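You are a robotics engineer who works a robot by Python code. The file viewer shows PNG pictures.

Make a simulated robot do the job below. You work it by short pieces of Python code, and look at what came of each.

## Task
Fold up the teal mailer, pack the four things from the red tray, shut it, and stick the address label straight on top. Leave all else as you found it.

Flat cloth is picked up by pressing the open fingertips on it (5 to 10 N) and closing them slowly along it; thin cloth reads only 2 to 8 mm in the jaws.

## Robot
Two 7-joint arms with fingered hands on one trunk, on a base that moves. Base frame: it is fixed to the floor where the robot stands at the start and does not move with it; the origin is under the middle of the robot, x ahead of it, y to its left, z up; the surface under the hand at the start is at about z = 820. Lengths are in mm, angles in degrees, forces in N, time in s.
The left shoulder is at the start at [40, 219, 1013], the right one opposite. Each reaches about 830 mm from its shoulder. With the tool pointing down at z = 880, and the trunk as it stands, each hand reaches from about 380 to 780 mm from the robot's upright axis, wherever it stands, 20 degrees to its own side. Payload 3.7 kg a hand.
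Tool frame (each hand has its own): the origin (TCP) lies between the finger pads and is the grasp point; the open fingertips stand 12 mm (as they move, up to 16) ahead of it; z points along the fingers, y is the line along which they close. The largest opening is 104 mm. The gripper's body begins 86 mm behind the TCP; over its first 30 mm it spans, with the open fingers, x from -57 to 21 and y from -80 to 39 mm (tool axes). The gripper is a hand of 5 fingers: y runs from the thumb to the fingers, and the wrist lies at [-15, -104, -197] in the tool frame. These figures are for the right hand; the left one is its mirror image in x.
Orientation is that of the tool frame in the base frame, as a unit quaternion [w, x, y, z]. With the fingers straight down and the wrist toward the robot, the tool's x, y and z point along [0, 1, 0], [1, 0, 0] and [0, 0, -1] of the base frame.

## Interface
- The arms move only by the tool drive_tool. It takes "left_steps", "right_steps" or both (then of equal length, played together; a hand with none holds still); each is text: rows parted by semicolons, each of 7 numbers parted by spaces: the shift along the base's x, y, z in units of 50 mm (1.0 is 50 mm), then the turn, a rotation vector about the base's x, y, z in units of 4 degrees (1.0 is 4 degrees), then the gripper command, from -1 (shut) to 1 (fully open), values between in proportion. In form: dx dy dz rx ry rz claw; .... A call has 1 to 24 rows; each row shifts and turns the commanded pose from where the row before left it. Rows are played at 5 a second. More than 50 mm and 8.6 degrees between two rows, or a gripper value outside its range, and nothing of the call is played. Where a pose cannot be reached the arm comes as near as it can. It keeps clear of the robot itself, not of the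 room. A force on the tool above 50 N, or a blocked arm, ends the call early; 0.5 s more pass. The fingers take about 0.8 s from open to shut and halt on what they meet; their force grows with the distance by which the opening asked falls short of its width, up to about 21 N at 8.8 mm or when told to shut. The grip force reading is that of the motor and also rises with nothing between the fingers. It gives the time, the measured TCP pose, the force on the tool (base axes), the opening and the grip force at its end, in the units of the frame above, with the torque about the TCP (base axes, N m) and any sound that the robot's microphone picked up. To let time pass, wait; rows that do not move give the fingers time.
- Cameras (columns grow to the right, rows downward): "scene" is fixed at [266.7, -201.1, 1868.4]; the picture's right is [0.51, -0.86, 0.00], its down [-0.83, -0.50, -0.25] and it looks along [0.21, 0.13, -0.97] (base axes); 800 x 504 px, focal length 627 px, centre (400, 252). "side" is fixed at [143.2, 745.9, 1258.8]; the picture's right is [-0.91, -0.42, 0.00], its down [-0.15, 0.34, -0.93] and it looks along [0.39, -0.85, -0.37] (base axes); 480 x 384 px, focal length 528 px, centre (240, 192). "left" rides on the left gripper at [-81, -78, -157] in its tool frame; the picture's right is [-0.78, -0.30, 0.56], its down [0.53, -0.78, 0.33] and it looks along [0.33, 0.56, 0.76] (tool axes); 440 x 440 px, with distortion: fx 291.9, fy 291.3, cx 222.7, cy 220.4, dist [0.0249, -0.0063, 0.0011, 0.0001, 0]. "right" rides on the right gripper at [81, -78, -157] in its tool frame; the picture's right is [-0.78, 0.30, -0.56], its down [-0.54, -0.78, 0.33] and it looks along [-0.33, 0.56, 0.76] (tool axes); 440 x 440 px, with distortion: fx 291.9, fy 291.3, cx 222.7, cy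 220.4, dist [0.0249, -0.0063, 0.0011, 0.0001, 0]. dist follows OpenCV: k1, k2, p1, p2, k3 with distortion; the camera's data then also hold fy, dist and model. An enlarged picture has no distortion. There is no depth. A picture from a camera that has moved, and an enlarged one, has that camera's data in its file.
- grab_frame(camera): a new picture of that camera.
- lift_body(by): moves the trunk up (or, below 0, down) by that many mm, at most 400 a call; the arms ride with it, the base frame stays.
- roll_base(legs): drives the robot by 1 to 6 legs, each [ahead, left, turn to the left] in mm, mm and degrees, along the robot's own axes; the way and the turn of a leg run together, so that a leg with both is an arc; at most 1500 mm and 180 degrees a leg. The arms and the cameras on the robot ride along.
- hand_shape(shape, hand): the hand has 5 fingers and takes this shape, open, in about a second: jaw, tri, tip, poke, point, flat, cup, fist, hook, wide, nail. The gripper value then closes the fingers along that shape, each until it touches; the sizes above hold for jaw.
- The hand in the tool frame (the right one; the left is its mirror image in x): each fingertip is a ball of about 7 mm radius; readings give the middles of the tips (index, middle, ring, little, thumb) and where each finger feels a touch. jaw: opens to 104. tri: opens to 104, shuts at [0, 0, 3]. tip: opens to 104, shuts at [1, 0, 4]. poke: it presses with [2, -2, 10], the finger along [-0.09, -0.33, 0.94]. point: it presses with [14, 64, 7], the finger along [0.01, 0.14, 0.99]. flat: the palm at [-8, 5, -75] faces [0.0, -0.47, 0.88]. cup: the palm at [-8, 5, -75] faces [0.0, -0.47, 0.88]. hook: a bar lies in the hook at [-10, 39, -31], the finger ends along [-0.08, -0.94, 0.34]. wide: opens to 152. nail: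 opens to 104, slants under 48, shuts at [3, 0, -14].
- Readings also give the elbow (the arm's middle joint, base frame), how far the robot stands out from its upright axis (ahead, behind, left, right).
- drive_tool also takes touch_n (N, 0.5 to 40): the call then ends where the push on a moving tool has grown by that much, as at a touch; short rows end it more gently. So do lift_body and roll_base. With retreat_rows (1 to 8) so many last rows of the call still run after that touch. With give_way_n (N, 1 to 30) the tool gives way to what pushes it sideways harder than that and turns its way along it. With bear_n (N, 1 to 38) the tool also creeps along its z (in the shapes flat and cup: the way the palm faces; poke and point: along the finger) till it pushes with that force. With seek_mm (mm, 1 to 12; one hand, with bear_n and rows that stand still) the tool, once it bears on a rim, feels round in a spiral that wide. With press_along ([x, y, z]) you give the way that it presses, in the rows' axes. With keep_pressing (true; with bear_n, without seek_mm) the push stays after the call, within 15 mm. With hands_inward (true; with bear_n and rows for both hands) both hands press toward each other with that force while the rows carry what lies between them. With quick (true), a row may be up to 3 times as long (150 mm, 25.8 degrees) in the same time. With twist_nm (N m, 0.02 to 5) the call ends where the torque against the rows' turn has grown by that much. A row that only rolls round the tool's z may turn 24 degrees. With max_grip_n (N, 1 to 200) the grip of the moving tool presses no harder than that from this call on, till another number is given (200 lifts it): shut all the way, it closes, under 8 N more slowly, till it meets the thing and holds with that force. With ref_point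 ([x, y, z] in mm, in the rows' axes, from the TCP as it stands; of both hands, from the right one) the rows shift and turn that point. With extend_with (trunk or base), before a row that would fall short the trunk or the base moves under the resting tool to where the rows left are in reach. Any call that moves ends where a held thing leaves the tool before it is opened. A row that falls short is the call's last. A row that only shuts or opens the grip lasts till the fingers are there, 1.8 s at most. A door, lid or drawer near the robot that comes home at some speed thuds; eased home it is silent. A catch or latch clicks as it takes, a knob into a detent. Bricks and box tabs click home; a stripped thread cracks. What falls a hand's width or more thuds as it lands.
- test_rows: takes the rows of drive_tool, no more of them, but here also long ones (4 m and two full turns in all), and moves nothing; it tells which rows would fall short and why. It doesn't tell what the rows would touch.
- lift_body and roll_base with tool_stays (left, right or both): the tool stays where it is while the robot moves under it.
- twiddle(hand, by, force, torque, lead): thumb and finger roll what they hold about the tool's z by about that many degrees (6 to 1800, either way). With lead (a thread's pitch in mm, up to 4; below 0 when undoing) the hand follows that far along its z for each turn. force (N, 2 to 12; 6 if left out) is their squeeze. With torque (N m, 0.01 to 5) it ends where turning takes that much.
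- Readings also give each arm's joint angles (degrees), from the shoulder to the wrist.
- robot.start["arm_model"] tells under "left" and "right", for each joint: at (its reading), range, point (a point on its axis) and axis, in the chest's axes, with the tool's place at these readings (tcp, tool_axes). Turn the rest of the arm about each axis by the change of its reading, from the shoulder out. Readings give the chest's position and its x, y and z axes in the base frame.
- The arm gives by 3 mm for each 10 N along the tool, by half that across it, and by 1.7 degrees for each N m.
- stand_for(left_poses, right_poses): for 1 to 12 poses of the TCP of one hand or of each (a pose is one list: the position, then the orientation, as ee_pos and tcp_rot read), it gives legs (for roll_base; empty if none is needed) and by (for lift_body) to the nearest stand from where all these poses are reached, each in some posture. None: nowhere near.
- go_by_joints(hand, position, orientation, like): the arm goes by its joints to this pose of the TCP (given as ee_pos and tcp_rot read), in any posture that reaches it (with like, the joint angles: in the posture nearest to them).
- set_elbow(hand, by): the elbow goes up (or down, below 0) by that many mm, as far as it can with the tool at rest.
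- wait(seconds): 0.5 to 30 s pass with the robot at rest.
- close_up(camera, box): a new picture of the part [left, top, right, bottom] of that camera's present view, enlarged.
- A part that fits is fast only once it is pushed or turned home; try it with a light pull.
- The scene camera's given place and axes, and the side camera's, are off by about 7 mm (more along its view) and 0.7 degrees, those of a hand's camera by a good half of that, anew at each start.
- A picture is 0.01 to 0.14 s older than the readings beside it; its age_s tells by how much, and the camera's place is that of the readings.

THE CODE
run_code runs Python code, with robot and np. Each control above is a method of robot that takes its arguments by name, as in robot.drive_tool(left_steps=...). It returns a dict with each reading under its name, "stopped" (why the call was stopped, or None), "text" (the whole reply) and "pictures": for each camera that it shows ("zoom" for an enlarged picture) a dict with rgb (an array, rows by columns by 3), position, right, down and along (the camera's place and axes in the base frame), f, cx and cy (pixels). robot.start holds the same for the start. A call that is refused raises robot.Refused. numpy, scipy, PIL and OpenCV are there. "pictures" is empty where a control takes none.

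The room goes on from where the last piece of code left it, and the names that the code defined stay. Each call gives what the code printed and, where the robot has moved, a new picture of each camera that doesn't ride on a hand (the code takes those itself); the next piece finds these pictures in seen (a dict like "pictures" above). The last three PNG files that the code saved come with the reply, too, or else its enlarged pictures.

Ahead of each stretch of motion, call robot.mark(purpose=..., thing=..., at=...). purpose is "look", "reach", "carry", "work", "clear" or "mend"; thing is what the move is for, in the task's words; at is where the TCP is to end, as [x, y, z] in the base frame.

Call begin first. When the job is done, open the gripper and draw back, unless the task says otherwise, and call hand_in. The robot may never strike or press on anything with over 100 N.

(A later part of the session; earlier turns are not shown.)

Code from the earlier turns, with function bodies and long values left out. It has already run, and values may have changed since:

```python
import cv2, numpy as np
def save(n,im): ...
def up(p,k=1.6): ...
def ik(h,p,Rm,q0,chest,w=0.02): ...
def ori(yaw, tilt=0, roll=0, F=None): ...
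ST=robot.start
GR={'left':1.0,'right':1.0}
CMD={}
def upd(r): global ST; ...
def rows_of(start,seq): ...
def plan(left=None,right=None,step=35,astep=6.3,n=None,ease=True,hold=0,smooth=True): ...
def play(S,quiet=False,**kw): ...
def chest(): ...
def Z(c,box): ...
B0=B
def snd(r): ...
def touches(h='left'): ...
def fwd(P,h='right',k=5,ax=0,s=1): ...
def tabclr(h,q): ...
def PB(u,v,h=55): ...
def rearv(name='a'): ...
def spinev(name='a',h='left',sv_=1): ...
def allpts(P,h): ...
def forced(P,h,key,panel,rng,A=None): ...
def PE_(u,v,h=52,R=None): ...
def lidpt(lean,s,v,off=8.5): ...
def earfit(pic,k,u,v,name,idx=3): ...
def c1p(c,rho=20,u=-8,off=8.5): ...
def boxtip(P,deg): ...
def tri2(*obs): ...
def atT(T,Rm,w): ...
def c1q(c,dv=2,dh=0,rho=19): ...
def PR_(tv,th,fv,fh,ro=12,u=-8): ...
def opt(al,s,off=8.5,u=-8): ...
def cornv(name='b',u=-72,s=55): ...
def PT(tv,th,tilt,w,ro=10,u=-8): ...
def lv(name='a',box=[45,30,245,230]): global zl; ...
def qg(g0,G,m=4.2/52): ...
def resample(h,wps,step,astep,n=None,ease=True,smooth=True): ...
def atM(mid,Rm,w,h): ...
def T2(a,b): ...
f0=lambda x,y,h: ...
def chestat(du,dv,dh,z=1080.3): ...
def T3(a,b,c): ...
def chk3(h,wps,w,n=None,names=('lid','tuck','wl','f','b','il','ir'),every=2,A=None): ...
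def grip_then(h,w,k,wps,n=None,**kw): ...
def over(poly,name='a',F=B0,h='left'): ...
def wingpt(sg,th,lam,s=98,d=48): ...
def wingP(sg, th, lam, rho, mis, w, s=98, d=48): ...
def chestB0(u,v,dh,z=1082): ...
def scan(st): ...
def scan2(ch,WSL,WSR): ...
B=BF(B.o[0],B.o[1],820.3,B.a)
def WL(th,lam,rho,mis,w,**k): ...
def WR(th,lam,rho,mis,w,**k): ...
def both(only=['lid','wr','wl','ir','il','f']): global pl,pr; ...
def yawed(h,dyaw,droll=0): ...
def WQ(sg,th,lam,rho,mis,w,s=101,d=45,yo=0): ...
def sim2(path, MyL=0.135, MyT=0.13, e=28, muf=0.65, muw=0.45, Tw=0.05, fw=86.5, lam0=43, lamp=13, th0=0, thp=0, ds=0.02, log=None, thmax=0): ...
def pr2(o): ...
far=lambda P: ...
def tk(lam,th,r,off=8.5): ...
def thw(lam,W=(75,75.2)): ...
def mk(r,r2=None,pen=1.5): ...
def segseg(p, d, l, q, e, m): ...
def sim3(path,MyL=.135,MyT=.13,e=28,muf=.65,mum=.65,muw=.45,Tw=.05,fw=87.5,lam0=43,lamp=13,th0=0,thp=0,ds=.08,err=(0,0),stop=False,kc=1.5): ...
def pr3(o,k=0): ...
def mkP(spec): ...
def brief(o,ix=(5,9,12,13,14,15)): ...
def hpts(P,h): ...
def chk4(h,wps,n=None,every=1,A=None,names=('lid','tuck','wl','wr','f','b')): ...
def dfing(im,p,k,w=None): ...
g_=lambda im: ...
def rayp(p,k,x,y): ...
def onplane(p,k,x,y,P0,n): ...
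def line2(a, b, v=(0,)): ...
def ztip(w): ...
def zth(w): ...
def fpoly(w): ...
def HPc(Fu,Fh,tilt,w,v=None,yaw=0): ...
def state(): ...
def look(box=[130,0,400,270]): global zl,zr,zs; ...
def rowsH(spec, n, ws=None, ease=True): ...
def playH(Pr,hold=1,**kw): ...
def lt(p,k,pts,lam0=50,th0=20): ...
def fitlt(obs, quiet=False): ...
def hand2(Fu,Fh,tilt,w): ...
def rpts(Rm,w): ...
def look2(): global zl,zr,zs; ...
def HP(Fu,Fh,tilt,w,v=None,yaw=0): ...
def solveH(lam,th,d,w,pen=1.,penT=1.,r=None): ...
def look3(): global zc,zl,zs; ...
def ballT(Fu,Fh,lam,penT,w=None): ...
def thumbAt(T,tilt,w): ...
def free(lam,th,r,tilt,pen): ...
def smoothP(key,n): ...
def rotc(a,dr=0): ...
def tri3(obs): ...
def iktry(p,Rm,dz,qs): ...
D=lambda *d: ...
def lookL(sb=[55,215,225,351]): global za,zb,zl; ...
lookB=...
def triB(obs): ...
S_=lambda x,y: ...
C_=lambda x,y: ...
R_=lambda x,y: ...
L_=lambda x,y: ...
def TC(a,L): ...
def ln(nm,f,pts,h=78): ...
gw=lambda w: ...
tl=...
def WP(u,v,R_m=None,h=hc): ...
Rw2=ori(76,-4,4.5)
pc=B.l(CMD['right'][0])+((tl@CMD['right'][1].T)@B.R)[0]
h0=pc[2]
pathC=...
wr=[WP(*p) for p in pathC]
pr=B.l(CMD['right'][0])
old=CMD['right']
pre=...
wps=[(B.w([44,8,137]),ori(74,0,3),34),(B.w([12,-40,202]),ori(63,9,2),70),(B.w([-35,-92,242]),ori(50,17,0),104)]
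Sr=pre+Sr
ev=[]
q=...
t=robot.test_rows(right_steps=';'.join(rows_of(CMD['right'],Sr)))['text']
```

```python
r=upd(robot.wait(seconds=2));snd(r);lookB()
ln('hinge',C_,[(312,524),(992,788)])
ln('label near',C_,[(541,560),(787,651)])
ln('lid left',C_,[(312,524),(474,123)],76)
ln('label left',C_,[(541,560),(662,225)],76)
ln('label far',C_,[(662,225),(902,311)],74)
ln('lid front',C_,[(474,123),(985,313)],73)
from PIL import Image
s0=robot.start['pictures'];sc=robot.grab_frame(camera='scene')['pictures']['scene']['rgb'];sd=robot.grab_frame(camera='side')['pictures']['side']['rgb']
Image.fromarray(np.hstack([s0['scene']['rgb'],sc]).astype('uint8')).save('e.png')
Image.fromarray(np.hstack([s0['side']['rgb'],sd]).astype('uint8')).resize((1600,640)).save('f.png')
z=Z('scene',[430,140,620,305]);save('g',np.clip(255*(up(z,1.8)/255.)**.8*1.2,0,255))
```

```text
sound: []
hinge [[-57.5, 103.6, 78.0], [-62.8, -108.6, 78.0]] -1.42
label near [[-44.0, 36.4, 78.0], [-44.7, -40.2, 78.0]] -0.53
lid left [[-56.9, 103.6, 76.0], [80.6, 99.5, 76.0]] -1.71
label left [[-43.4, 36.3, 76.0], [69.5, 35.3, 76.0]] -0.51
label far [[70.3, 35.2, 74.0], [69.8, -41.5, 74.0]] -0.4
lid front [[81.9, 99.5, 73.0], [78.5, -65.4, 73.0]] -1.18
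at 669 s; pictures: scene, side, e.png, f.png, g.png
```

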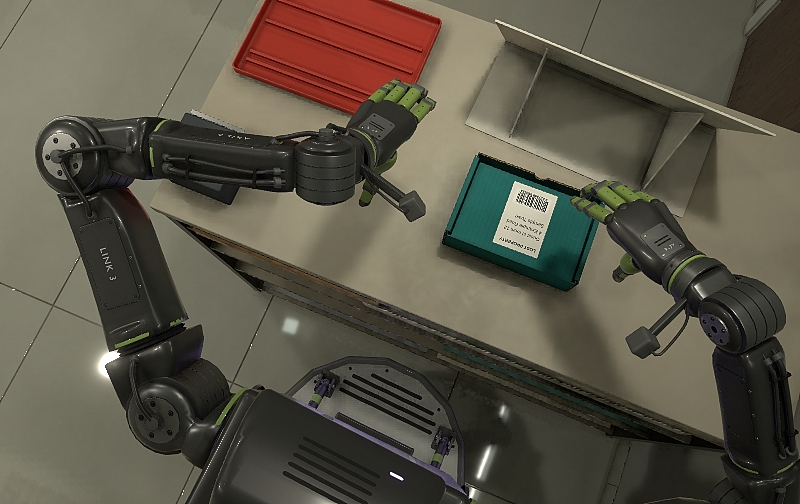

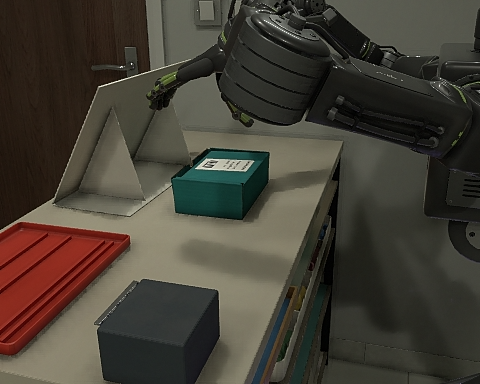

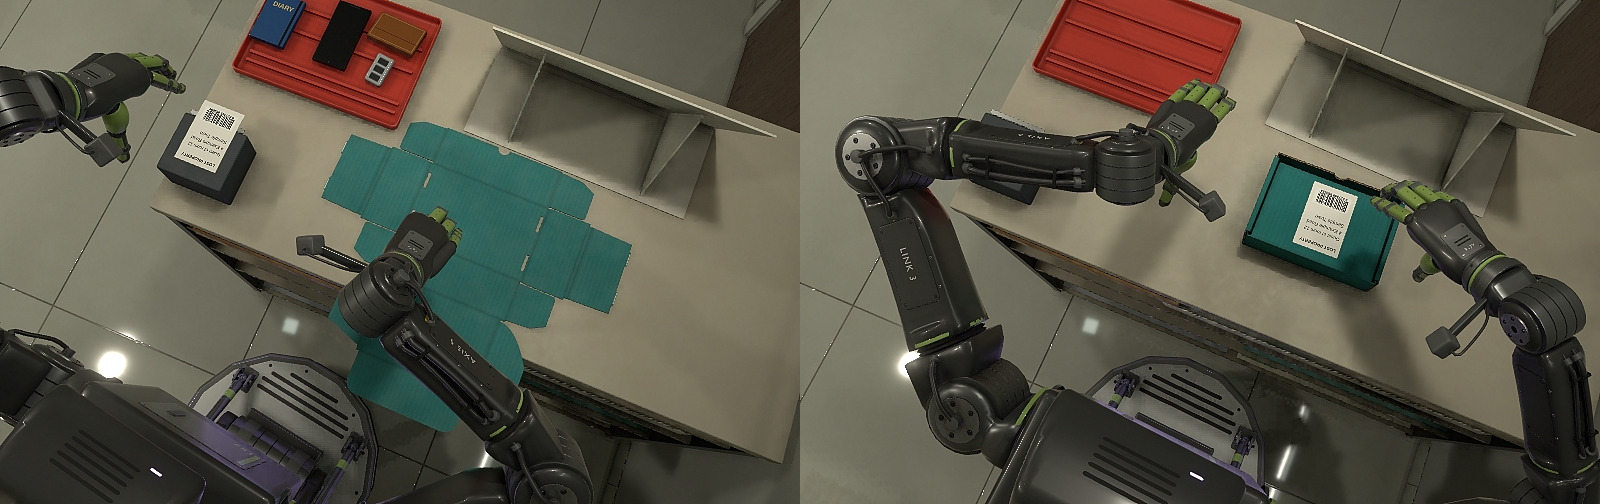

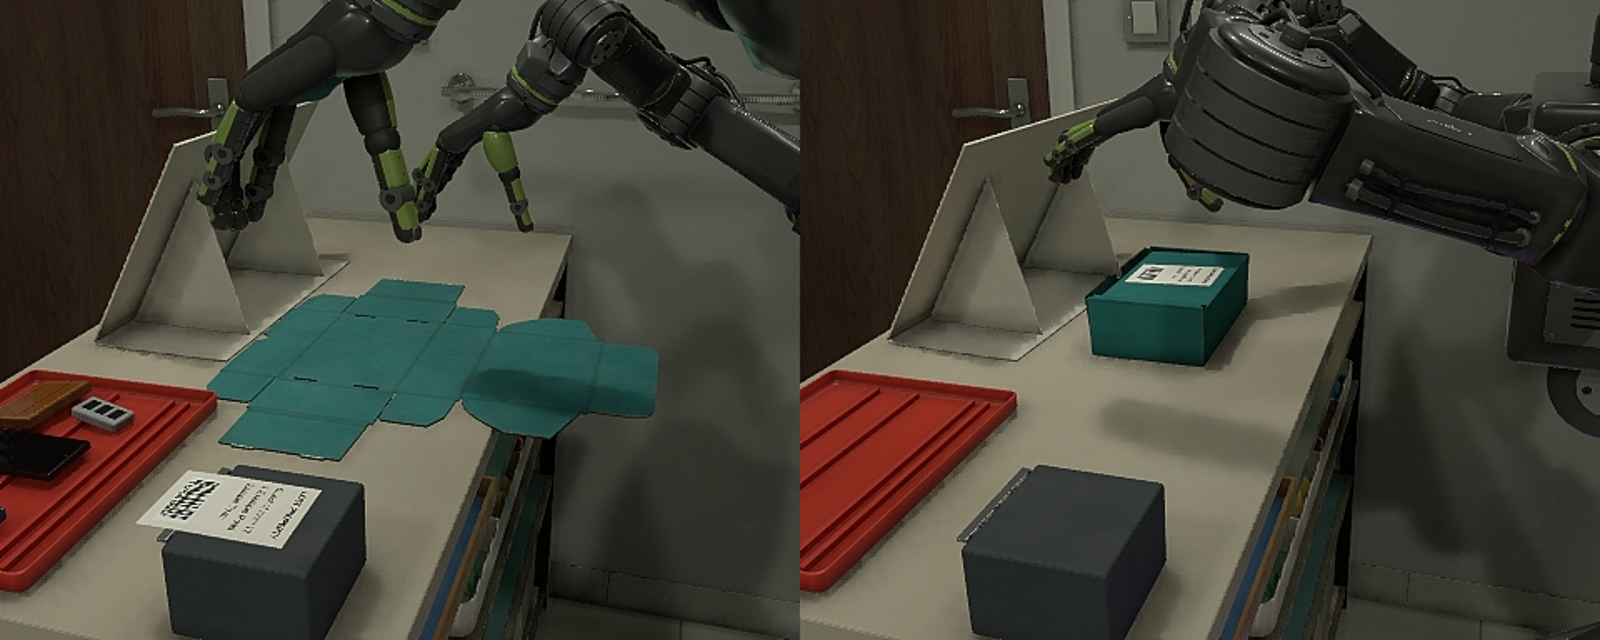

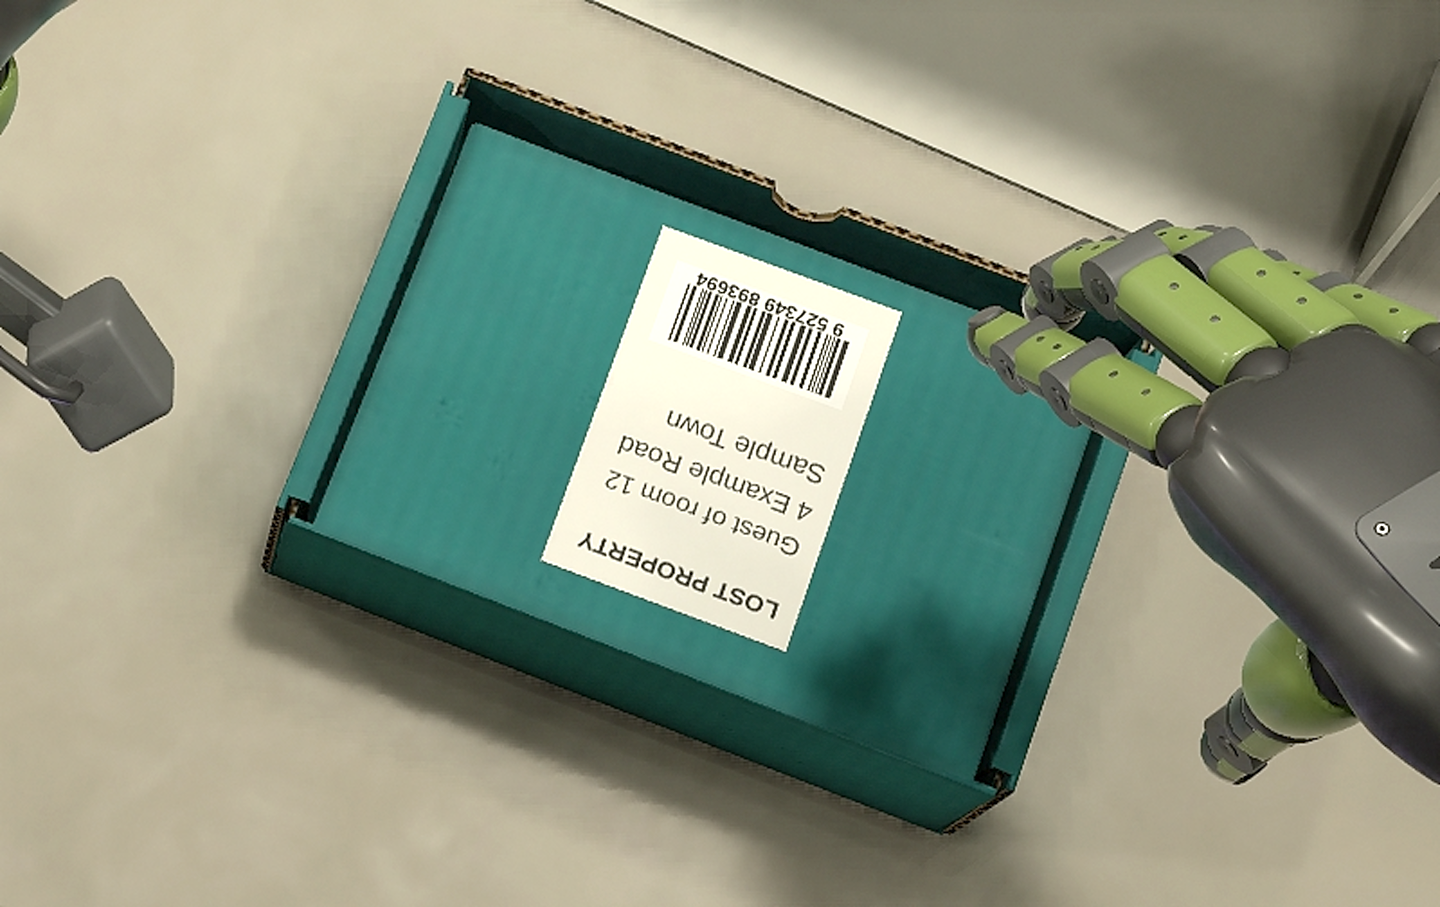

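Request:
hand_in()

```text
Handed in.
```

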